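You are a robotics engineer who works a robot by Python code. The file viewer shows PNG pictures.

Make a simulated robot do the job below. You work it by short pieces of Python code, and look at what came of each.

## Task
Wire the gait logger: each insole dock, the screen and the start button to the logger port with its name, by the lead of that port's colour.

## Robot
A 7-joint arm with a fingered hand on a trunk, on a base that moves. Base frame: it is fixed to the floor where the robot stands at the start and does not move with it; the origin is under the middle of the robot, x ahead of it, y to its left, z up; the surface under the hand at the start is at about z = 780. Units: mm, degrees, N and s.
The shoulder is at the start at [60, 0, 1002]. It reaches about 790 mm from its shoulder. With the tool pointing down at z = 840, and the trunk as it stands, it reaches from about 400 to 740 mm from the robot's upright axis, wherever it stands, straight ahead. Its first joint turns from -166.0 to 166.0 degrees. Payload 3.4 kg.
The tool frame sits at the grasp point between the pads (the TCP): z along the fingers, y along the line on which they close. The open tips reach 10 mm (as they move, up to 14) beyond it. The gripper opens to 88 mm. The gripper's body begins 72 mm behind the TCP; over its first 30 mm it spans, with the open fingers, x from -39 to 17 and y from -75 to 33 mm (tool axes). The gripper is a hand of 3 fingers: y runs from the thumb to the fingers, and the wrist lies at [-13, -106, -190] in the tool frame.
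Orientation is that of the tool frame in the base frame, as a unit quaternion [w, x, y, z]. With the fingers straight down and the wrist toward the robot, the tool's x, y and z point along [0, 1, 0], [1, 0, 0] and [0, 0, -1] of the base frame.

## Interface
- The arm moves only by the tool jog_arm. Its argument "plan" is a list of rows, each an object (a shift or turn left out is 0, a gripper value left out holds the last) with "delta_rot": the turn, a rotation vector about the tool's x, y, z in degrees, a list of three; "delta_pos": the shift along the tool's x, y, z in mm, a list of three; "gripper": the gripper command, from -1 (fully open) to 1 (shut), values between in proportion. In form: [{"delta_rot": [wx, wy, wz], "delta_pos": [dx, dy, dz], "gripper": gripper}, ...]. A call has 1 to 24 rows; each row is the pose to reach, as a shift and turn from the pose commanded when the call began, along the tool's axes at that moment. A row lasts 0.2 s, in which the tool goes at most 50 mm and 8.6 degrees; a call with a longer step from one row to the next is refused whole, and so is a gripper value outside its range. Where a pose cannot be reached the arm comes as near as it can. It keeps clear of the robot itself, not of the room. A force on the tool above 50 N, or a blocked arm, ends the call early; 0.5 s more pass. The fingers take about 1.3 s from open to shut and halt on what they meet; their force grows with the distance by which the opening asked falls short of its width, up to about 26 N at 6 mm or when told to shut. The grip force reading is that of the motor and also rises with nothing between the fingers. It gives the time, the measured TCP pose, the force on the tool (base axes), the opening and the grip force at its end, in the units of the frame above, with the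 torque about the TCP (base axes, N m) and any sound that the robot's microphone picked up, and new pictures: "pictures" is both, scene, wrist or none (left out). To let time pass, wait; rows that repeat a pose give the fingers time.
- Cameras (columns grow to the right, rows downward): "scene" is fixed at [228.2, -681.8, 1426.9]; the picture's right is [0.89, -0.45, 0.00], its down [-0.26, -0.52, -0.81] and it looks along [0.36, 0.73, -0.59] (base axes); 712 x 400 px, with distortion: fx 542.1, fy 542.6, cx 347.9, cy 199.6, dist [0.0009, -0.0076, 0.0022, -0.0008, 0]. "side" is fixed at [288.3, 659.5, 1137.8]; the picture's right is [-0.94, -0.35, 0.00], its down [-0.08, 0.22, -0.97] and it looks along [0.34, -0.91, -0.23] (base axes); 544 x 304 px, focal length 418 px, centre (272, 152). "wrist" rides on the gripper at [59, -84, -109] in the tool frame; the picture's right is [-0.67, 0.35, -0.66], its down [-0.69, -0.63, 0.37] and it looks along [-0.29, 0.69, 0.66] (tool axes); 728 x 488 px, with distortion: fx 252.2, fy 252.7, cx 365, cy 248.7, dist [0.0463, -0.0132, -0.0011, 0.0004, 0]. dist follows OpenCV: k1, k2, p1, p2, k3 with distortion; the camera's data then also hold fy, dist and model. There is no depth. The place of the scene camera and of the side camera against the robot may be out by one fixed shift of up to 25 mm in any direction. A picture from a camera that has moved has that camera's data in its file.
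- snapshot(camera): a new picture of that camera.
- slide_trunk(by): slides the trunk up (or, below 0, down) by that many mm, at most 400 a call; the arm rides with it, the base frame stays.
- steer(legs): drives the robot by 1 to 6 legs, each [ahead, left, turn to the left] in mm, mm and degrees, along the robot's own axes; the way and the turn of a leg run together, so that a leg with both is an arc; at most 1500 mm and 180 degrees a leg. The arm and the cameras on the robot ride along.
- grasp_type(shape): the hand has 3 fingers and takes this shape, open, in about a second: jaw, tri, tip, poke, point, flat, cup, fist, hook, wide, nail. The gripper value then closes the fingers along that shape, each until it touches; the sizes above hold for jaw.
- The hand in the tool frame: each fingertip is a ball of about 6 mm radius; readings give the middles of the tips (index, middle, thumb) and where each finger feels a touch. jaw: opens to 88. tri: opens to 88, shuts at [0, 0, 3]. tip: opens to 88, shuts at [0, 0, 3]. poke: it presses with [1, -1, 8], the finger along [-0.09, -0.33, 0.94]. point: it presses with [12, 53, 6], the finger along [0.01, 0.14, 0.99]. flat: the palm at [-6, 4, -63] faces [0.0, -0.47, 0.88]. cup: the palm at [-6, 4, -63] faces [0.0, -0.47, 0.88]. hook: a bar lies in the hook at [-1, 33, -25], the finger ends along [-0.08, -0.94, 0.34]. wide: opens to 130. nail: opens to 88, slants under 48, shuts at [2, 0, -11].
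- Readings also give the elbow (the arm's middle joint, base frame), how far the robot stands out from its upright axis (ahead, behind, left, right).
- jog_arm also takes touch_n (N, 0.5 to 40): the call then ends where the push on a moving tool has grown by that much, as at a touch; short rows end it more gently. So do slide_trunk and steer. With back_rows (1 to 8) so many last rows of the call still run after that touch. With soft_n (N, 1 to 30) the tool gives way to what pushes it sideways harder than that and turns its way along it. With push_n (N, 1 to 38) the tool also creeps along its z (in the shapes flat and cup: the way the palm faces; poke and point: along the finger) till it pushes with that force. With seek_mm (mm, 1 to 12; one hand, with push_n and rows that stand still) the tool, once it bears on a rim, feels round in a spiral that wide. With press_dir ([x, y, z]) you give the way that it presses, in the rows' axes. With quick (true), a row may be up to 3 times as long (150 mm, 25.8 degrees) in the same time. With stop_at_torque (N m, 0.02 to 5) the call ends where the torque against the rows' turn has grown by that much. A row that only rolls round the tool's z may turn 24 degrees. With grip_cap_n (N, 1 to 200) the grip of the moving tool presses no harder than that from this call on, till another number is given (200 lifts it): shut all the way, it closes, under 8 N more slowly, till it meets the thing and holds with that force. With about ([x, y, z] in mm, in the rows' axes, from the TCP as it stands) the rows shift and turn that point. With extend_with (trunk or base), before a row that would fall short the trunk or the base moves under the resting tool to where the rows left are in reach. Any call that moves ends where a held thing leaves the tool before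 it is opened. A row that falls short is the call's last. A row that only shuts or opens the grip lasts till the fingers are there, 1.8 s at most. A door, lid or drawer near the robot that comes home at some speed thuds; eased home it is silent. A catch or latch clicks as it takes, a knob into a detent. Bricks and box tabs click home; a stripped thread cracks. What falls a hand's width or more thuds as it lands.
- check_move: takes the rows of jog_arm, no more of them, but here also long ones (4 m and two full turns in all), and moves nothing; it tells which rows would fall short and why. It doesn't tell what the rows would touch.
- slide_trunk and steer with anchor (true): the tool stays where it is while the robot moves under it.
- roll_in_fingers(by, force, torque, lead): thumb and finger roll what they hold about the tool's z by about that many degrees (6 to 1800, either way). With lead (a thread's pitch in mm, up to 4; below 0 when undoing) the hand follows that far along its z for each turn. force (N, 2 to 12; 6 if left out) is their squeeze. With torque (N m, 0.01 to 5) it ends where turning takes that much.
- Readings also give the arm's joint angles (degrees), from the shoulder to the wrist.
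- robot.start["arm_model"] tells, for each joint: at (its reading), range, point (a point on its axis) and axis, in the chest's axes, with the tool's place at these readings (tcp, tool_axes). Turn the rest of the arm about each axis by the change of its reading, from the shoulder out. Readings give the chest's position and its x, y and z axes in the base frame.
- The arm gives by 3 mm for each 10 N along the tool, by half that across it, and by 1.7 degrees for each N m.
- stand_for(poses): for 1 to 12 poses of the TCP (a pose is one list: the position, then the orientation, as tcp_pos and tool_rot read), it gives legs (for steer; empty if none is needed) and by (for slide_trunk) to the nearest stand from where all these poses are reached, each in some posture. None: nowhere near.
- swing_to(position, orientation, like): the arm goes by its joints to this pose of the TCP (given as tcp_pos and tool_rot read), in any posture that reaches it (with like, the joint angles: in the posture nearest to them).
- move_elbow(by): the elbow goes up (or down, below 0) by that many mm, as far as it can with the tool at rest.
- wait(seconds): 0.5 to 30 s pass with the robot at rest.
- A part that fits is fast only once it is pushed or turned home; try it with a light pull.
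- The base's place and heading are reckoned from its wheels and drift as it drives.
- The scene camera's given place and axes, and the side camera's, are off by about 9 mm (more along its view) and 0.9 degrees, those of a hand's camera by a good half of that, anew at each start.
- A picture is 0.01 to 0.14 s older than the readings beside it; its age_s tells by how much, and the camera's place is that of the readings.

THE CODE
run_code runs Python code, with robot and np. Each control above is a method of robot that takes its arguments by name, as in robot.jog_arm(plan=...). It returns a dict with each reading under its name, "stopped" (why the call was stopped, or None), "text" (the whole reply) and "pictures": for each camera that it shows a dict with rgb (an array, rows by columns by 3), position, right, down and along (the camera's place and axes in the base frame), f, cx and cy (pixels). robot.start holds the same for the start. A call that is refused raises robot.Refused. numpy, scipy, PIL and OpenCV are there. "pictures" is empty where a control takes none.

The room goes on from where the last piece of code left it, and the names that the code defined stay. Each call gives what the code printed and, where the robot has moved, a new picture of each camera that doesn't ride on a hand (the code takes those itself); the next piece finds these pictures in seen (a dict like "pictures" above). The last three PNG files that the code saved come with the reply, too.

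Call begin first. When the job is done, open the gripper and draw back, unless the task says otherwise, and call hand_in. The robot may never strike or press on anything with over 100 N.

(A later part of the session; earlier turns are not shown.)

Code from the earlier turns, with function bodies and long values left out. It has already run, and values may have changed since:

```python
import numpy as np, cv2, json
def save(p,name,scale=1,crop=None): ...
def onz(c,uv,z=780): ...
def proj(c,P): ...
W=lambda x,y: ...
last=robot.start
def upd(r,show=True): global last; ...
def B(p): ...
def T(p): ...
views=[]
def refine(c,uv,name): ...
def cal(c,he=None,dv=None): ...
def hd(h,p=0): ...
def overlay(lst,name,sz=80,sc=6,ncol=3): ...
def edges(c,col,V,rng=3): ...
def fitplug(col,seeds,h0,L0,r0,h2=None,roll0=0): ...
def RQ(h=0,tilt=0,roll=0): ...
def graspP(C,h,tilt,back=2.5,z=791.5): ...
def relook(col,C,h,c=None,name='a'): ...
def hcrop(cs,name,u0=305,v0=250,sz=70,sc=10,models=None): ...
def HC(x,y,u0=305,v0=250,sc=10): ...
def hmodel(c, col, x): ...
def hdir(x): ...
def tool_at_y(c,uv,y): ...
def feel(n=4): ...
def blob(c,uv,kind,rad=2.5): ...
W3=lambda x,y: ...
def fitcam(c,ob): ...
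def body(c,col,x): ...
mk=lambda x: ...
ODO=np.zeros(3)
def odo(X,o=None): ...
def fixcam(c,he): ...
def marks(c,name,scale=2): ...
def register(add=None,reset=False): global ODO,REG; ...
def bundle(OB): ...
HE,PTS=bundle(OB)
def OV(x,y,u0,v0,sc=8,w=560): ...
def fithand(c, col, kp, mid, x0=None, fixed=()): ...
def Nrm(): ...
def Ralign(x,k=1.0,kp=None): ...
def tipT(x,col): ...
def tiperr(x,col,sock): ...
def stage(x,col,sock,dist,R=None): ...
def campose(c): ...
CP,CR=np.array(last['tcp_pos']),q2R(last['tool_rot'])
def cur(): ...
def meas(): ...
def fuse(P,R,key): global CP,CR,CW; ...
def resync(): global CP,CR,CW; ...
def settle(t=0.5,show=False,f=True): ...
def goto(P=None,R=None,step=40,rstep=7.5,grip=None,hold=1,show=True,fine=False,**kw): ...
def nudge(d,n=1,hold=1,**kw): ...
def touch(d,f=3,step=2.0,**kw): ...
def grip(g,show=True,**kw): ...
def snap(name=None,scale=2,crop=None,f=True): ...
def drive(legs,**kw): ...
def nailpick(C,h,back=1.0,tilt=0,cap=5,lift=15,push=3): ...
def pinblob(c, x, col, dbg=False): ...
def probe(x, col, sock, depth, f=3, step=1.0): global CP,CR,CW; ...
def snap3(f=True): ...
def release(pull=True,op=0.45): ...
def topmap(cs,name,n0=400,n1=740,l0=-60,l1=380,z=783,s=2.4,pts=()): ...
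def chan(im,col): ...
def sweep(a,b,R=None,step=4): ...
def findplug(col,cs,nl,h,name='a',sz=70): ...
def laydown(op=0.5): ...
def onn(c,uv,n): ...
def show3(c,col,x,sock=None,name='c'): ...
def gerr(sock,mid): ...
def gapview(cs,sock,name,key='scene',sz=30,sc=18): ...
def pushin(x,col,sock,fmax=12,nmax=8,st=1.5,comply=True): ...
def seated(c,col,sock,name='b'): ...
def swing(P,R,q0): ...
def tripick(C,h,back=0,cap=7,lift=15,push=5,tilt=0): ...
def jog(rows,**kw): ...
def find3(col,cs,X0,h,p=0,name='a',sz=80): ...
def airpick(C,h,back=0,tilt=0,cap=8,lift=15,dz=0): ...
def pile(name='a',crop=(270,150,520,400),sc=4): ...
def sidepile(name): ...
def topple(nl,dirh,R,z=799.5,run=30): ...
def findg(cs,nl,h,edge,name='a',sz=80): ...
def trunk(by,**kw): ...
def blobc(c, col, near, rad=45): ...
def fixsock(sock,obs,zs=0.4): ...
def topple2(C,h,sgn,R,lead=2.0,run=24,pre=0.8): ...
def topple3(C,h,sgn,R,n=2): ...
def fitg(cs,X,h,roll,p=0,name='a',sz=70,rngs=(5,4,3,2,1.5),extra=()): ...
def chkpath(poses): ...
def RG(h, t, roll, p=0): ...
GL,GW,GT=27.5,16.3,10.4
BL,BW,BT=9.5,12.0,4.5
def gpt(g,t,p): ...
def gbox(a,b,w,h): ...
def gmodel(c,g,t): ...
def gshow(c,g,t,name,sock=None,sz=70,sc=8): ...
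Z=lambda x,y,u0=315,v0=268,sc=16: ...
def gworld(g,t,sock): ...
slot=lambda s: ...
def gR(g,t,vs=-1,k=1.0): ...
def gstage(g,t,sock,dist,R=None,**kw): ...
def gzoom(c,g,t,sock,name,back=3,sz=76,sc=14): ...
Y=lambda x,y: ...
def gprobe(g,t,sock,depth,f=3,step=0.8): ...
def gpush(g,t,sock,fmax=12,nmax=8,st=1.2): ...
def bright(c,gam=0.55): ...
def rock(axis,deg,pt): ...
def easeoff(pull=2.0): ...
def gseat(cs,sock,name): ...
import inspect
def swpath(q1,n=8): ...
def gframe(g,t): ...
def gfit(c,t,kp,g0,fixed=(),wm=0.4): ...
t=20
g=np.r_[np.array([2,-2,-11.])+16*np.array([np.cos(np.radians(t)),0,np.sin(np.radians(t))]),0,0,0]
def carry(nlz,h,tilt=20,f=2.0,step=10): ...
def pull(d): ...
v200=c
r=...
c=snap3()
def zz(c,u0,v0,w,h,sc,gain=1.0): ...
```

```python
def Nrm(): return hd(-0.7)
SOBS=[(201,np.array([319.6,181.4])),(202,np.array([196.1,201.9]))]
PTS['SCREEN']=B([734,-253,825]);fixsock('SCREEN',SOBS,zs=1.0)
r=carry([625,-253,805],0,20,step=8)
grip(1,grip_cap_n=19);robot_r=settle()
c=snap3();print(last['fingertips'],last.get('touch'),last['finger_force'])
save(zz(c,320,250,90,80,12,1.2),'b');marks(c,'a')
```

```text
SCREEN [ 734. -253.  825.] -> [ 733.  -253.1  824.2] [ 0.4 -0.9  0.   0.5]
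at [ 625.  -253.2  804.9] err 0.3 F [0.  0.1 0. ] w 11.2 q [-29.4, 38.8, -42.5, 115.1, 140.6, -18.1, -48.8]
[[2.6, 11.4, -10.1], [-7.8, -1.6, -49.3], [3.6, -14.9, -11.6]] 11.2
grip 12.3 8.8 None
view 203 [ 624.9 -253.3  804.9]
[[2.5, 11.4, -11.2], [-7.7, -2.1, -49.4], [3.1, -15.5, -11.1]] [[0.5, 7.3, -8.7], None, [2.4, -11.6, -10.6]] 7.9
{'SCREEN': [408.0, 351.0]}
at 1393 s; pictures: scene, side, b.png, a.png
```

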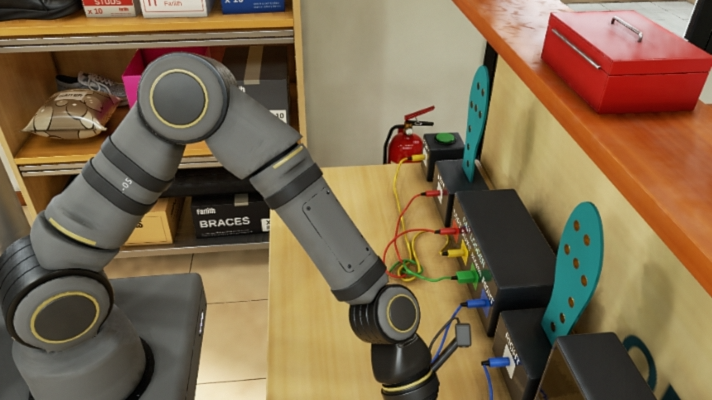

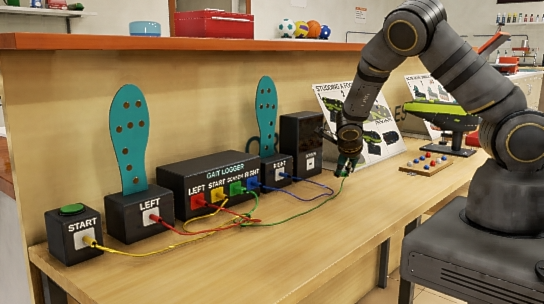

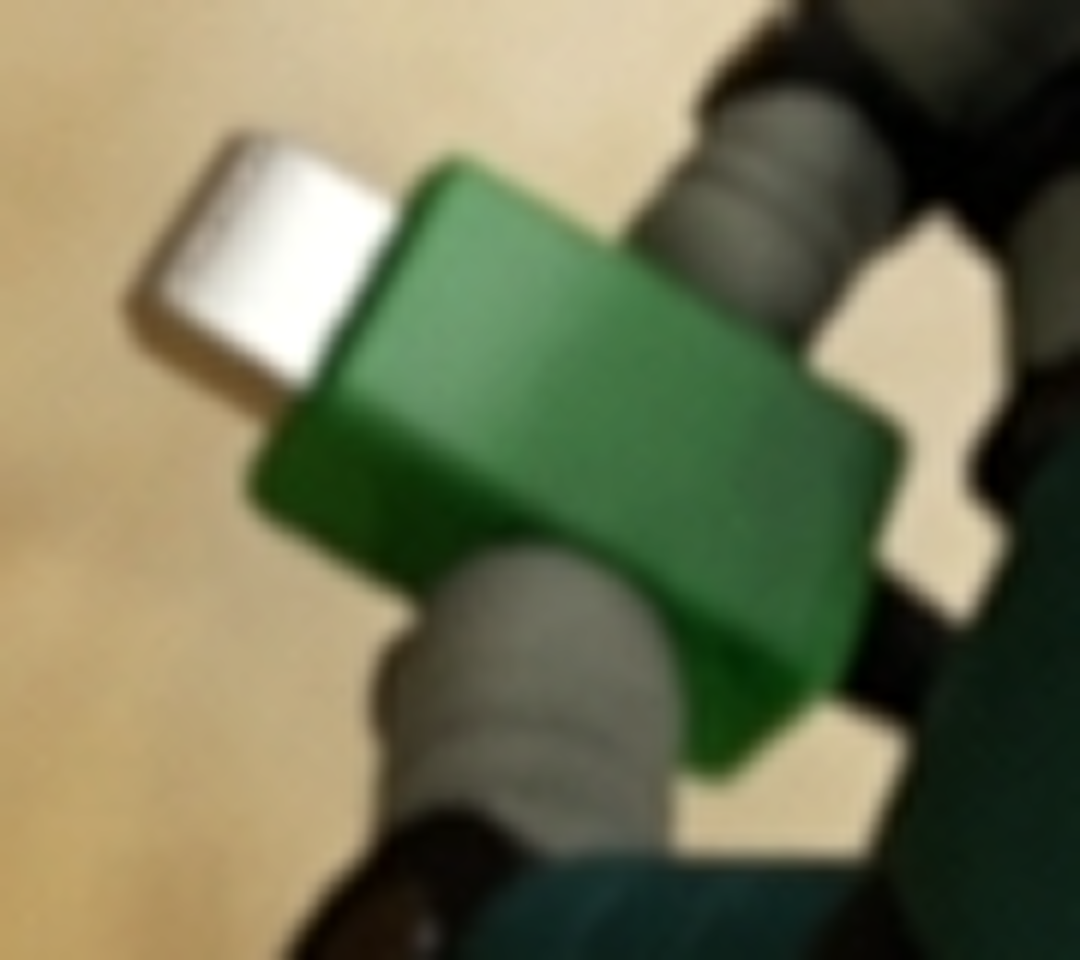

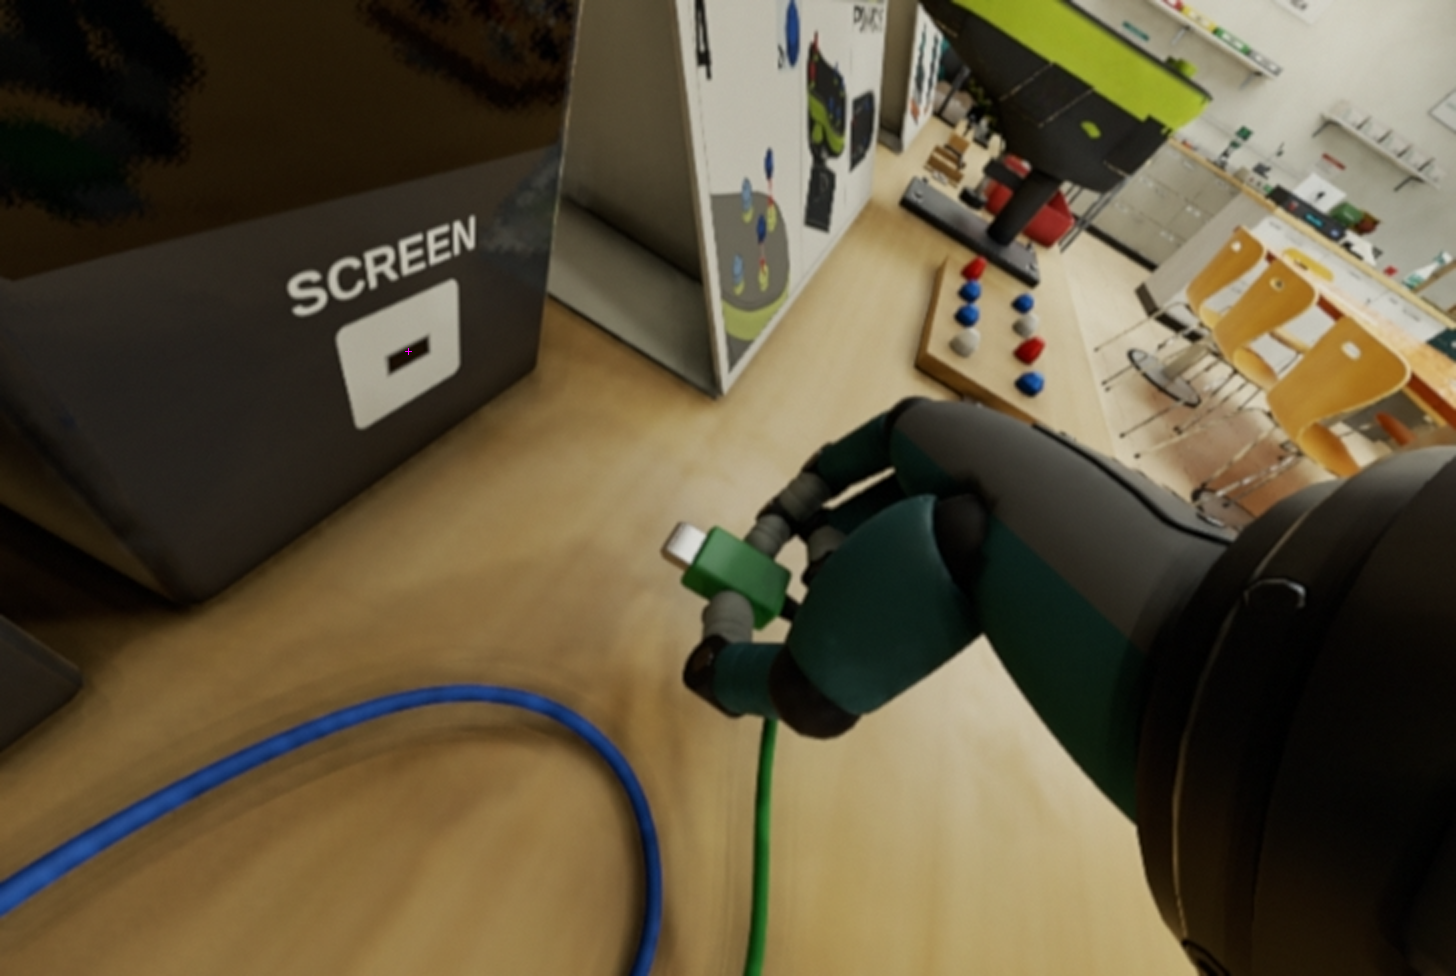

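```python
Z2=lambda x,y:Z(x,y,320,250,12)
def KP(d,Zf=Z2,sg=0.7):
    w,h=GW/2,GT/2
    M={'TFR':[0,-w,h],'TFL':[0,w,h],'BFL':[0,w,-h],'TRR':[-GL,-w,h],'TRL':[-GL,w,h],'BRL':[-GL,w,-h],'bTR':[BL,-BW/2,BT/2],'bBL':[BL,BW/2,-BT/2],'bTL':[BL,BW/2,BT/2]}
    return [(M[k],Zf(*v),sg) for k,v in d.items()]
kp=KP({'TFR':(452,143),'TFL':(312,400),'BFL':(237,500),'TRR':(918,438),'TRL':(840,688),'BRL':(710,795),'bTR':(238,118),'bBL':(113,322)})
g=gfit(c,t,kp,g);gworld(g,t,'SCREEN')
overlay([(cal(c),gmodel(c,g,t),c['P']+c['R']@gpt(g,t,[-8,0,0])[0])],'a',80,12)
```

```text
g [17.2 -2.3 -4.5  1.6 -2.6  1.1] mid in plug [-15.7   0.1   2. ] res [-0.9, 0.6, 0.9, -1.2, -0.0, -0.4, -0.2, 0.2, -0.7, 1.7, 2.0, -0.4, 0.1, -1.2, -1.1, 0.8, 0.4, 0.8, 0.1, -0.2, 0.1]
tip-slot [-84.    2.2  -8.8] yaw 1.1 pitch 2.6 roll(v up) 1.5
at 1393 s; pictures: a.png
```

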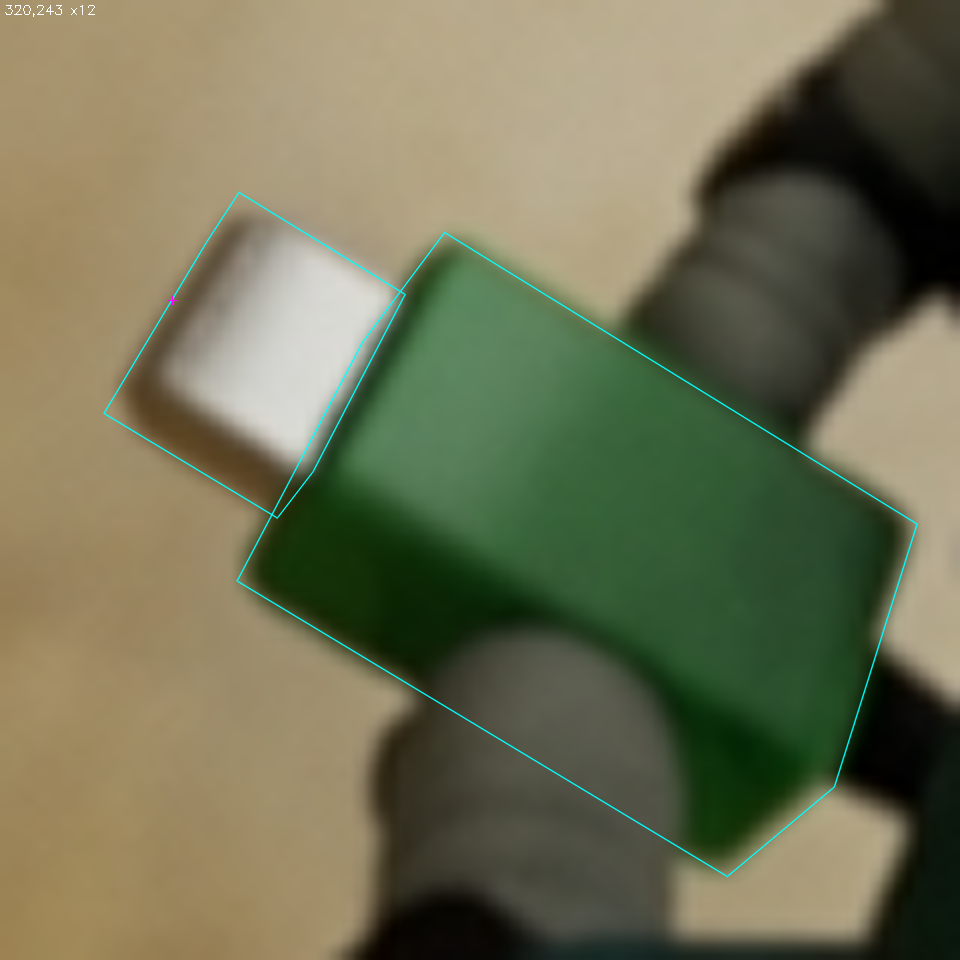

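```python
R=gR(g,t,vs=1,k=0.8)
r=gstage(g,t,'SCREEN',35,R,touch_n=2.5)
c=snap3();marks(c,'a');save(c['side'],'b',7,(250,90,390,200));save(c['scene'],'c',5,(420,260,640,400))
print(T(cal(c)['position']),last['joint angles'],T(last['mean force']))
```

```text
tip-slot [-34.9   0.6   0.1] yaw -0.4 pitch 0.4 roll(v up) 0.4
tip-slot [-34.7  -0.2   0. ] yaw -0.4 pitch 0.4 roll(v up) 0.4
view 204 [ 673.8 -255.5  814.7]
{'SCREEN': [560.0, 473.0]}
[ 700.9 -164.2  939.6] [-17.3, 41.8, -29.9, 99.1, 142.6, -30.9, -55.0] [0.1 0.4 0.1]
at 1398 s; pictures: scene, side, a.png, b.png, c.png
```

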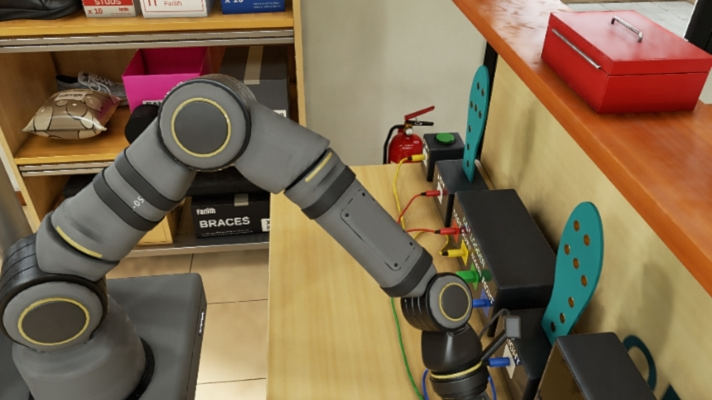

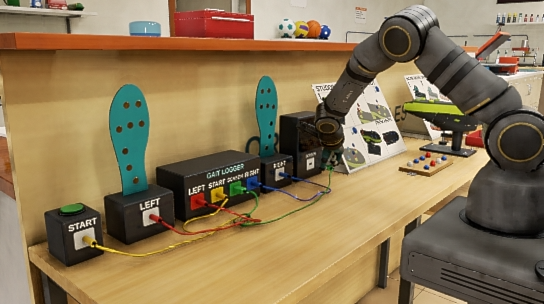

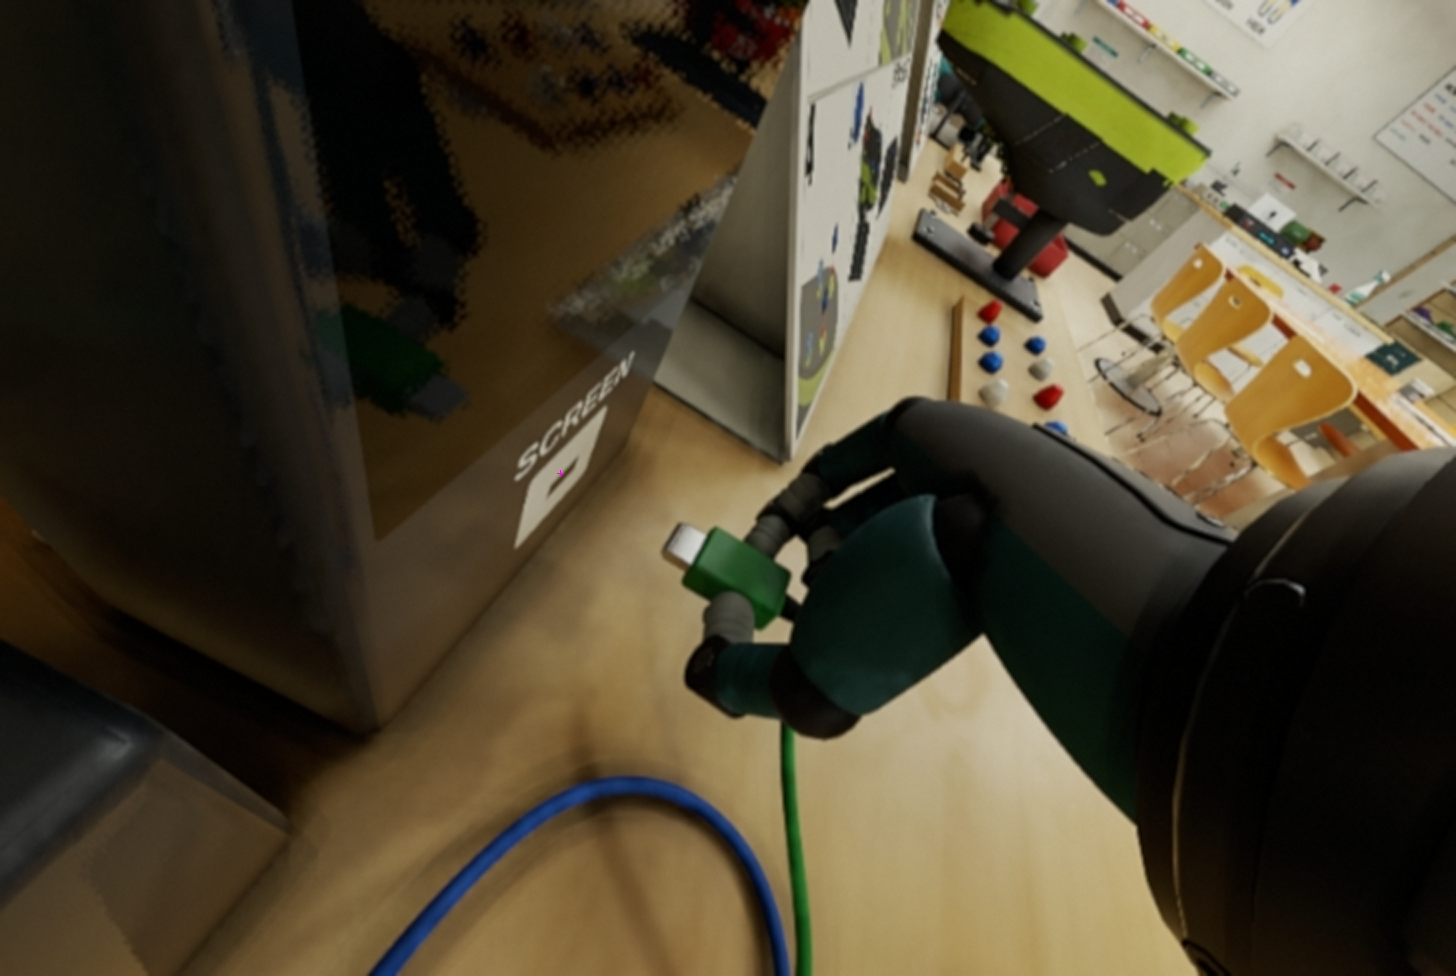

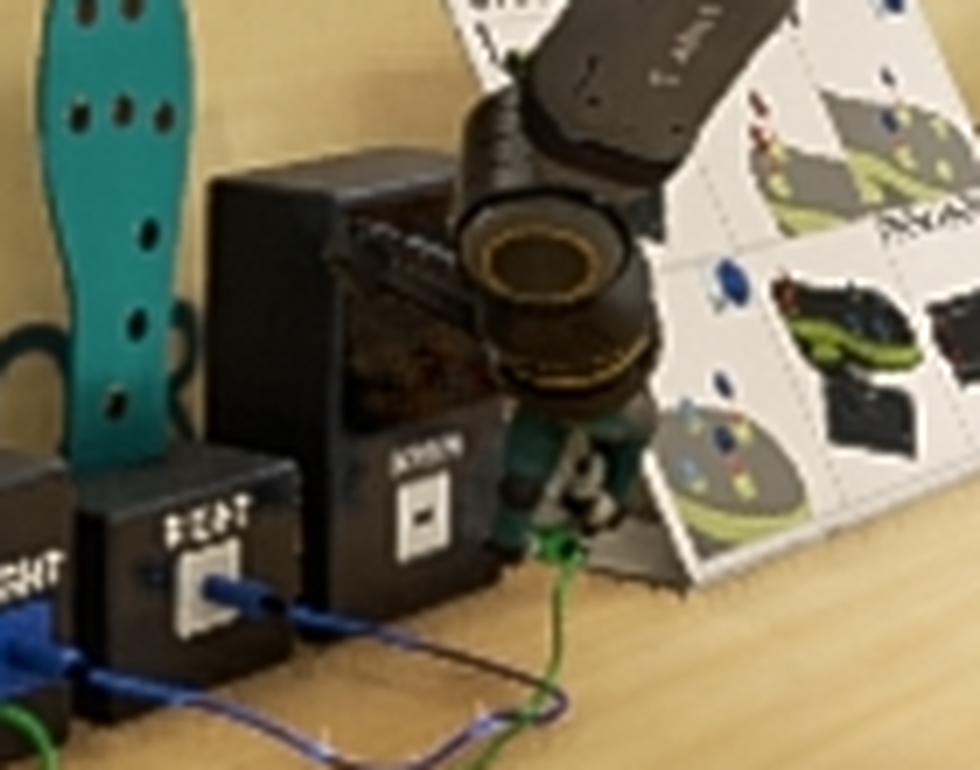

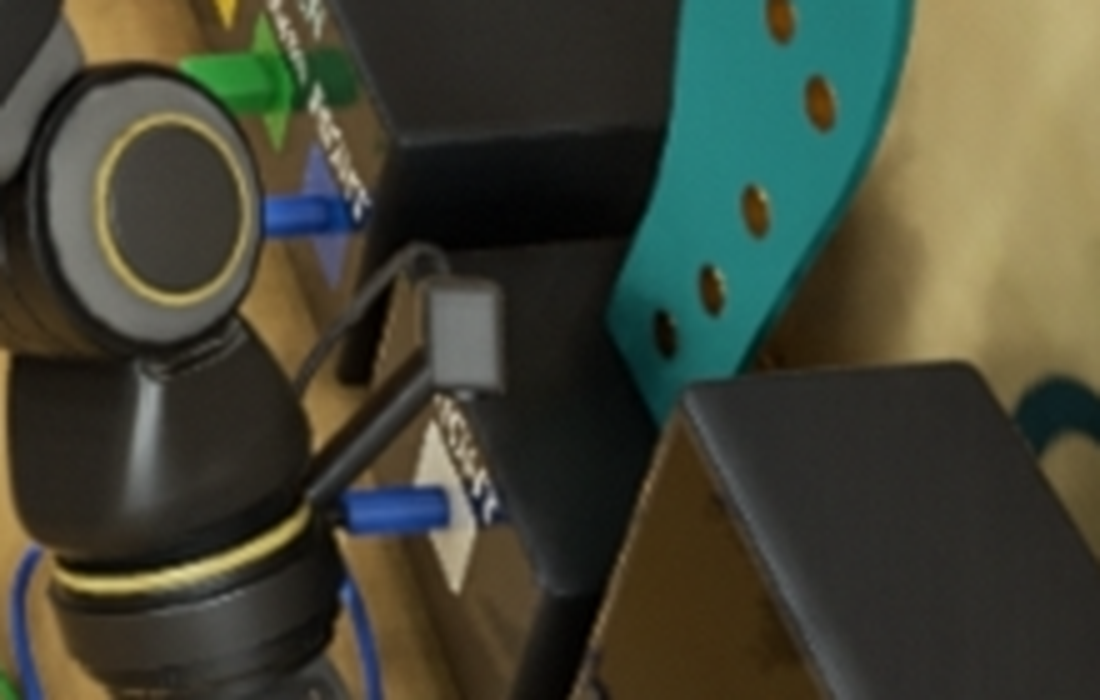

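```python
save(np.hstack([zz(views[203],165,135,70,85,10),zz(views[204],245,195,70,85,10)]),'a')
for i in (201,202,203,204): print(i,proj(cal(views[i]),PTS['SCREEN'])[0],T(cal(views[i])['position']))
```

```text
201 [320.  180.5] [ 551.3 -130.8  992.4]
202 [196.1 202.4] [ 634.5 -161.   962.1]
203 [203.6 175.2] [ 644.8 -163.8  932.4]
204 [279.8 236.2] [ 700.9 -164.2  939.6]
at 1398 s; pictures: a.png
```

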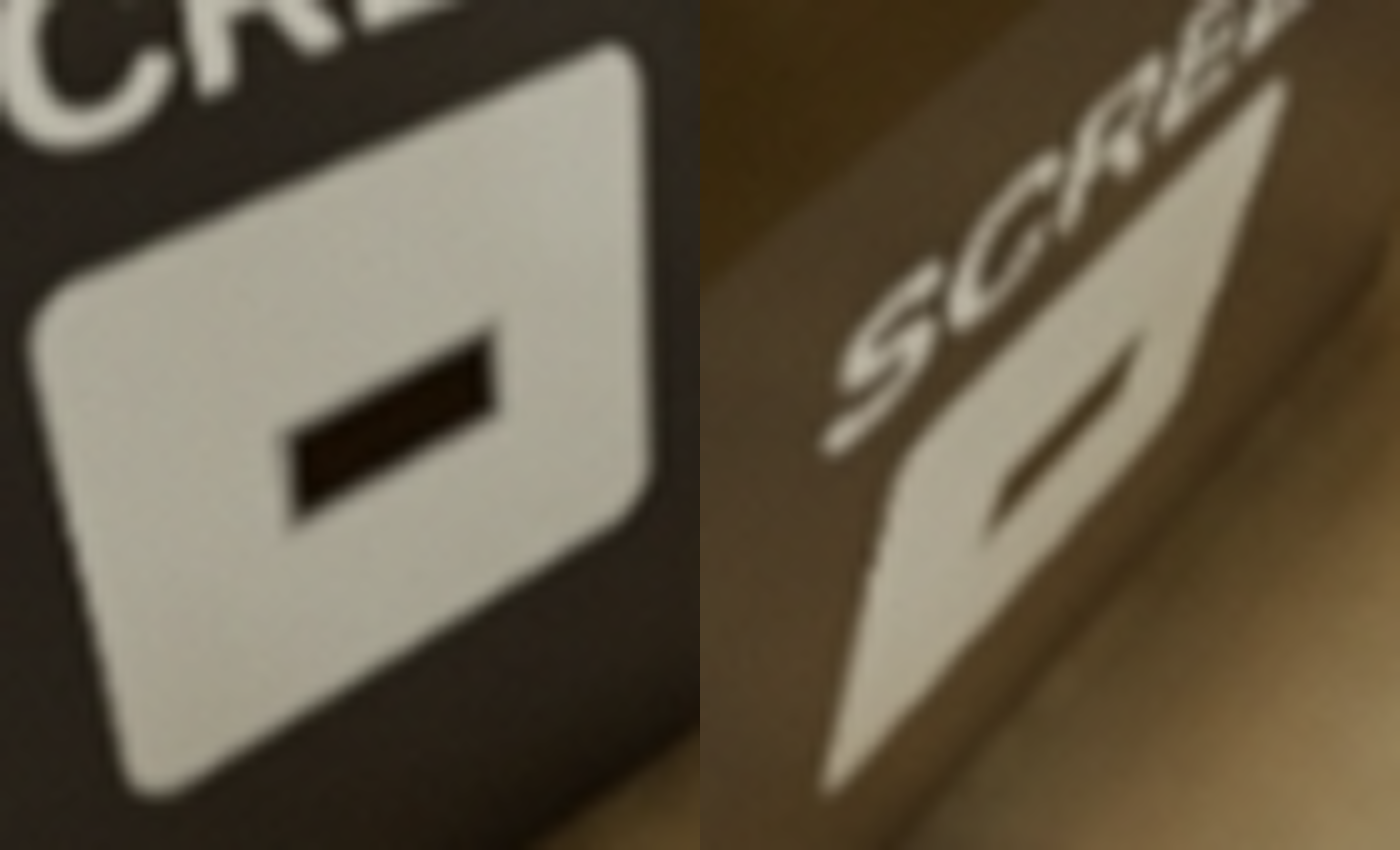

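```python
SOBS+=[(203,np.array([204.4,176.7])),(204,np.array([281.25,238.05]))]
fixsock('SCREEN',SOBS,zs=2.0);fixsock('SCREEN',SOBS,zs=2.0)
r=gstage(g,t,'SCREEN',14,None,touch_n=2.0)
c=snap3();save(zz(c,270,200,140,130,8,1.3),'a');overlay([(c['side'],gmodel(c,g,t)+[PTS['SCREEN']],PTS['SCREEN'])],'b',50,16)
print(T(cal(c)['position']),proj(cal(c),PTS['SCREEN'])[0],T(last['mean force']))
```

```text
SCREEN [ 733.  -253.1  824.2] -> [ 731.8 -252.2  824.9] [ 0.2 -0.5  0.5  1.5 -0.2 -0.5 -0.2 -0.5]
SCREEN [ 731.8 -252.2  824.9] -> [ 731.8 -252.1  825. ] [ 0.2 -0.6  0.4  1.5 -0.2 -0.5 -0.1 -0.4]
tip-slot [-14.1   0.1  -0.1] yaw -0.4 pitch 0.3 roll(v up) 0.5
view 205 [ 693.2 -254.   815.2]
[ 720.4 -162.8  940.2] [312.7 254.6] [0.2 0.1 0.2]
at 1401 s; pictures: scene, side, a.png, b.png
```

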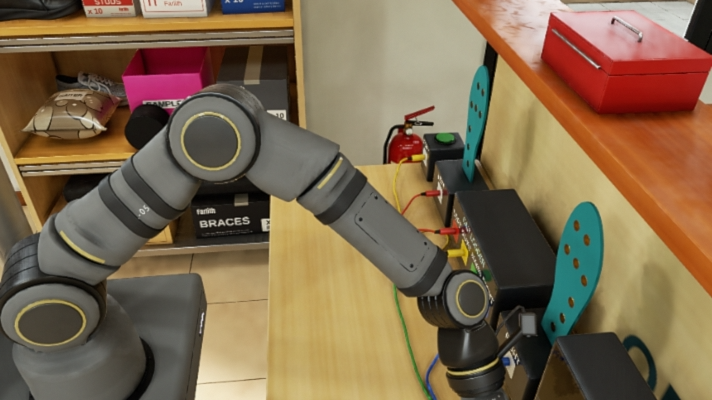

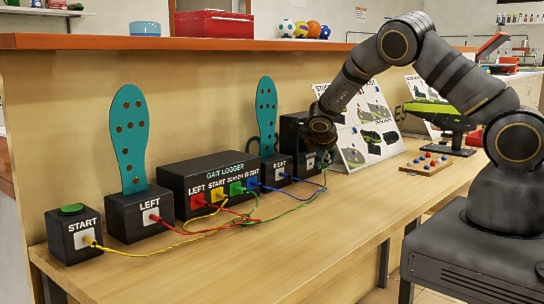

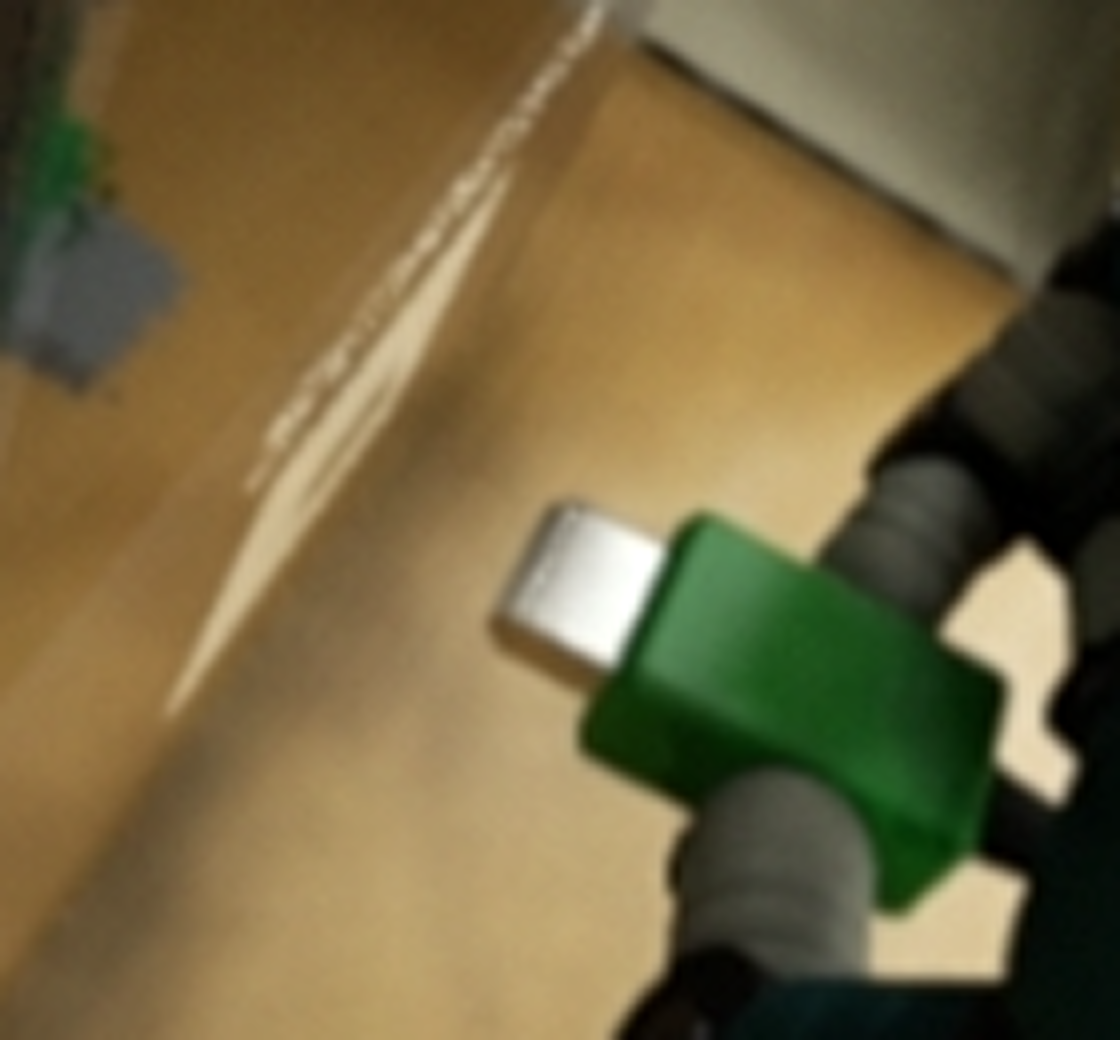

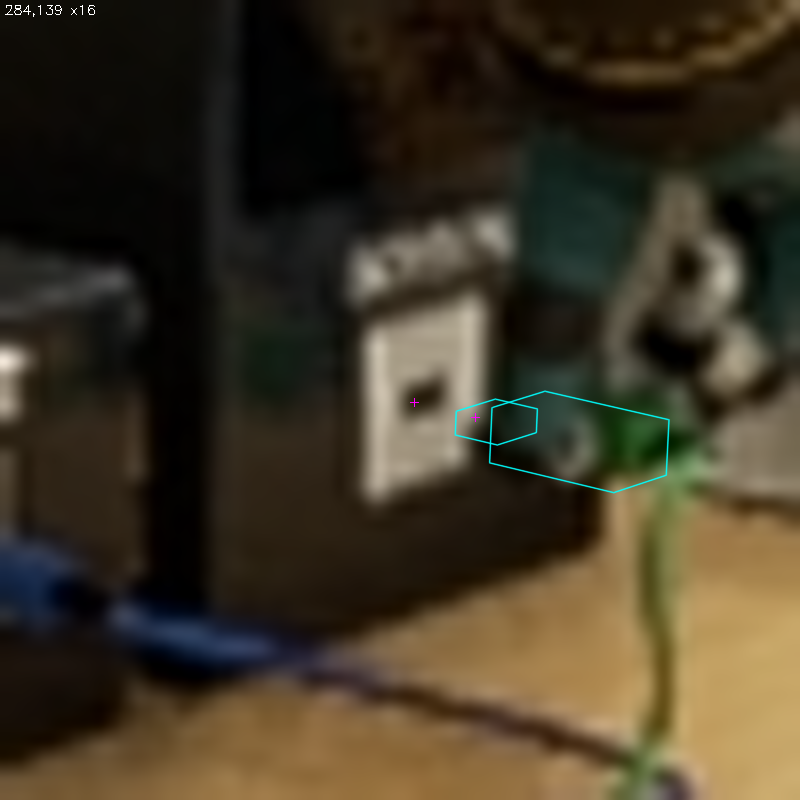

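```python
r=gstage(g,t,'SCREEN',6,None,touch_n=2.0)
r=gprobe(g,t,'SCREEN',5,f=2.5,step=0.7)
c=snap3();save(zz(c,270,200,140,130,8,1.3),'a');overlay([(c['side'],gmodel(c,g,t)+[PTS['SCREEN']],PTS['SCREEN'])],'b',50,16)
print(T(cal(c)['position']),T(last['mean force']),r.get('heard'))
```

```text
tip-slot [-6.1  0.4  0.1] yaw -0.3 pitch 0.3 roll(v up) 0.5
touch [ 708.7 -257.5  814.8] F [-2.6 -6.4 -0.2] stop stopped in row 16: the force on the tool changed by as much 
resync [ 1.   4.9 -0.2]
tip-slot [ 2.6  1.5 -0.8] yaw -0.3 pitch 0.3 roll(v up) 0.6
F [-1.5 -2.3 -0.2] [[2.9, 11.5, -9.7], [-7.7, -2.1, -49.4], [3.4, -15.0, -11.1]] [[1.6, 7.3, -7.7], None, [1.2, -10.8, -6.5]]
view 206 [ 709.4 -254.1  815. ]
[ 736.4 -162.9  940.1] [-0.8  1.9  0. ] None
at 1408 s; pictures: scene, side, a.png, b.png
```

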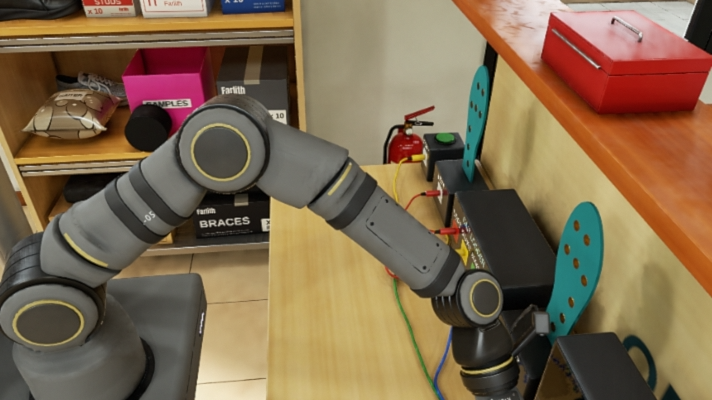

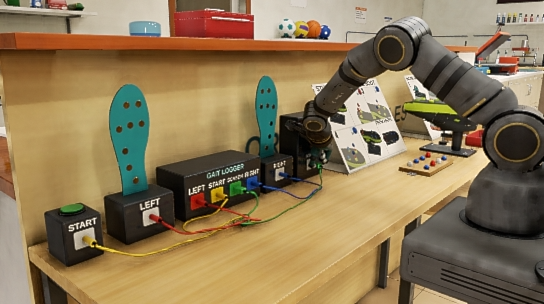

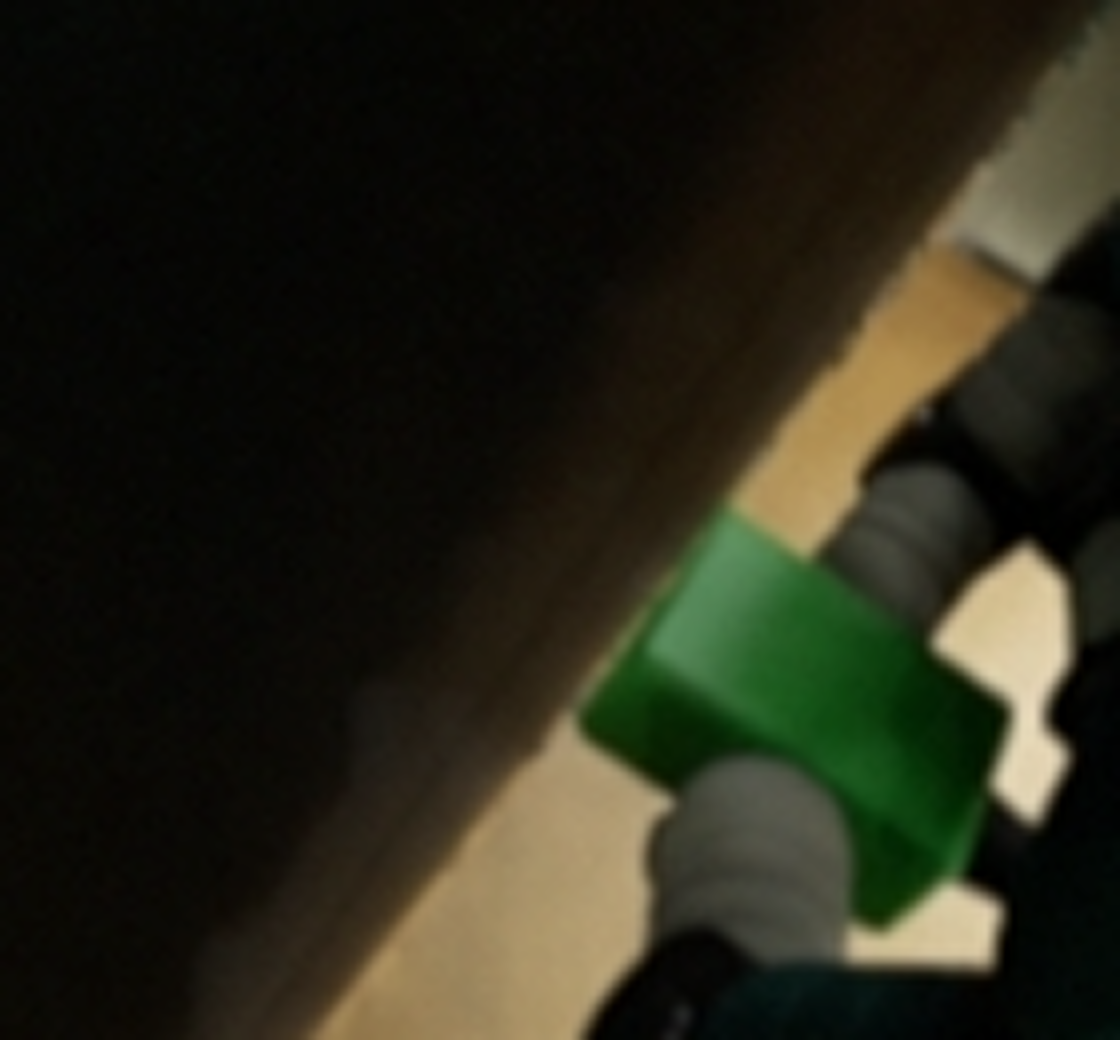

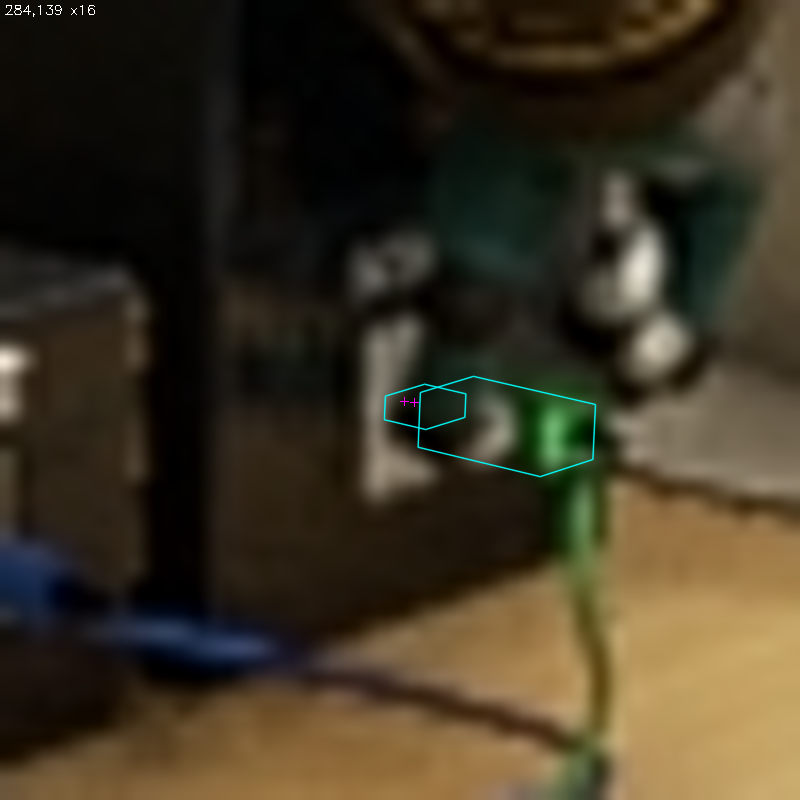

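```python
print(r['text'][:1500])
for k in range(3):
    rr=upd(robot.wait(seconds=0.8),False);print(T(meas()[0]),'cmd',T(CP),T(last['mean force']),last['joint angles'],last['fingertips'],last.get('touch'),T(last['chest position']))
c=snap3();save(np.hstack([zz(views[205],310,240,100,90,8,1.3),zz(c,310,240,100,90,8,1.3)]),'a')
```

```text
time_s: 1406.5
tcp_pos: [571.1, -492.4, 814.8]
tool_rot: [0.038, 0.969, -0.192, 0.149]
ft_force: [-4.7, -5.1, -0.2]
torque: [0.06, -0.03, -0.15]
gripper_width: 11.6
finger_force: 16.4
shape: nail
fingertips: [[10.4, 11.5, -10.1], [-7.7, -2.1, -49.4], [2.1, -13.3, -12.3]]
touch: [[13.5, 6.2, -6.4], -, [5.4, -9.1, -8.4]]
joint angles: [-11.0, 46.3, -23.4, 88.1, 143.0, -36.5, -57.4]
elbow: [343.3, -205.7, 1163.4]
joints allow a turn about the tool's z of: [70.0, -200.0]
trunk travel left (down, up): [-480.0, 110.0]
robot x, y, heading: [82.6, -133.2, -20.9]
stands out: [621.0, 276.0, 281.0, 268.0]
chest position: [82.5, -135.5, 1007.7]
chest axes: [[0.9358, -0.3526, 0.0002], [0.3526, 0.9358, 0.0002], [-0.0002, -0.0001, 1.0]]
stopped in row 16: the force on the tool changed by as much as was asked; the commanded pose now lies on the row's line, as far along as the tool got
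[ 709.5 -254.4  814.8] cmd [ 709.4 -254.1  815. ] [-0.9  1.2 -0.2] [-11.3, 46.2, -23.4, 88.1, 142.9, -36.3, -57.4] [[2.8, 11.1, -9.8], [-7.7, -2.1, -49.4], [3.4, -15.0, -11.1]] [[0.3, 7.5, -6.9], None, [2.2, -11.3, -8.6]] [ 126.2  -97.6 1006.8]
[ 709.1 -254.4  814. ] cmd [ 709.4 -254.1  815. ] [-1.5  0.9 -0.5] [-11.2, 46.2, -23.4, 88.1, 142.9, -36.3, -57.3] [[4.8, 10.9, -9.2], [-7.7, -2.1, -49.4], [2.9, -14.8, -11.4]] [[2.5, 6.9, -7.5], None, [2.0, -10.3, -8.4]] [ 126.2  -98.1 1006.8]
[ 709.9 -254.5  814.8] cmd [ 709.4 -254.1  815. ] [-1.3  1.  -0. ] [-11.3, 46.2, -23.4, 88.1, 142.9, -36.3, -57.4] [[2.0, 11.1, -10.4], [-7.7, -2.1, -49.4], [3.9, -15.5, -10.8]] [[0.8, 7.4, -8.9], None, [2.2, -12.3, -9.1]] [ 126.3  -97.6 1006.8]
view 207 [ 709.5 -254.3  814.9]
at 1411 s; pictures: scene, side, a.png
```

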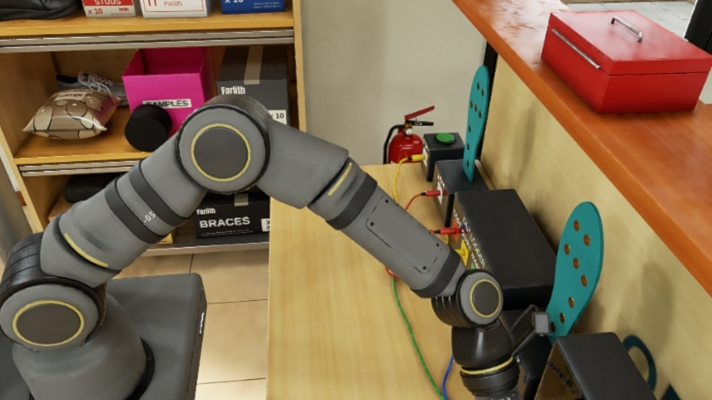

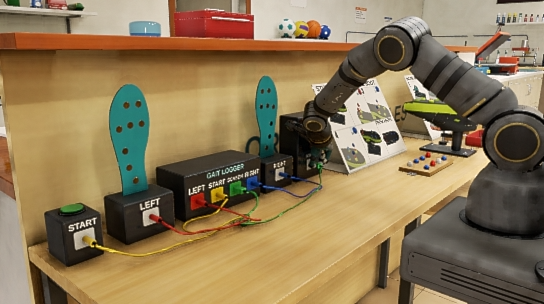

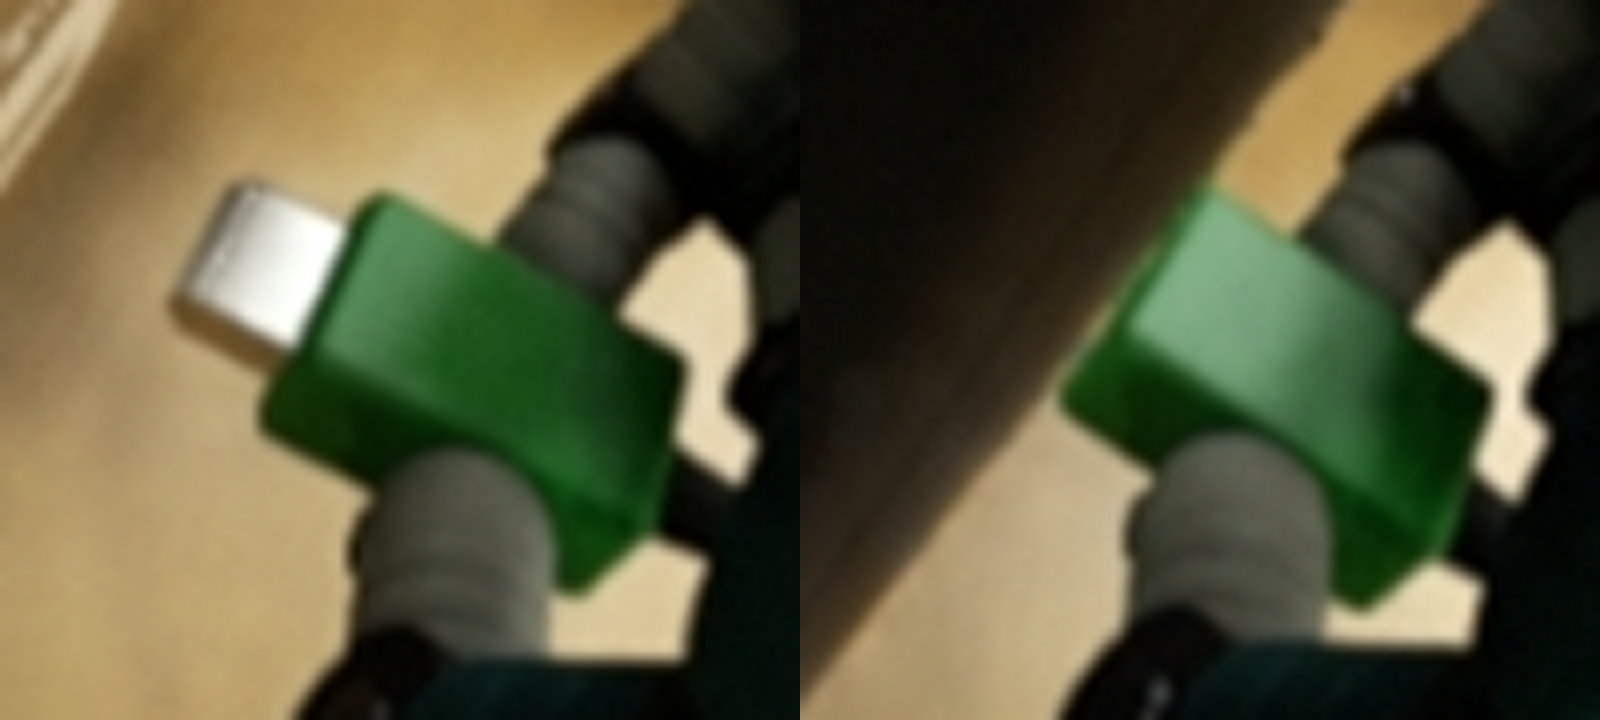

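```python
g0=g.copy()
Z3=lambda x,y:Z(x,y,310,240,8)
kpa=KP({'TFR':(382,183),'TFL':(305,350),'BFL':(253,418),'TRR':(692,372),'TRL':(640,540),'BRL':(574,605)},Z3)
ga=gfit(views[205],t,kpa,g0)
kpb=KP({'TFR':(408,176),'TFL':(322,335),'BFL':(253,402),'TRR':(698,392),'TRL':(635,555),'BRL':(562,618)},Z3)
gb=gfit(c,t,kpb,g0);gworld(ga,t,'SCREEN');gworld(gb,t,'SCREEN')
overlay([(cal(views[205]),gmodel(views[205],ga,t),views[205]['P']+views[205]['R']@gpt(ga,t,[-8,0,0])[0]),(cal(c),gmodel(c,gb,t),c['P']+c['R']@gpt(gb,t,[-8,0,0])[0])],'a',80,10)
```

```text
g [16.9 -2.6 -5.   2.  -3.4  3. ] mid in plug [-17.3   0.3   1.4] res [-0.5, -0.2, -0.2, -0.6, -1.3, -0.1, 0.5, -0.4, 1.4, 1.3, -0.0, 0.3, 0.8, 0.6, 0.2, -0.3, 0.3]
g [16.9 -2.  -6.4  2.7 -7.6 -0.1] mid in plug [-14.5   0.2   1.1] res [-0.9, -0.1, -0.4, -0.4, -0.4, -0.5, 0.2, -0.1, 1.5, 1.5, -0.3, -0.1, 0.5, 0.5, 0.2, -0.6, -0.0]
tip-slot [1.8 0.6 0.1] yaw 1.7 pitch 1.3 roll(v up) 1.0
tip-slot [ 1.3 -0.6  2.1] yaw -1.5 pitch 5.4 roll(v up) 1.6
at 1411 s; pictures: a.png
```

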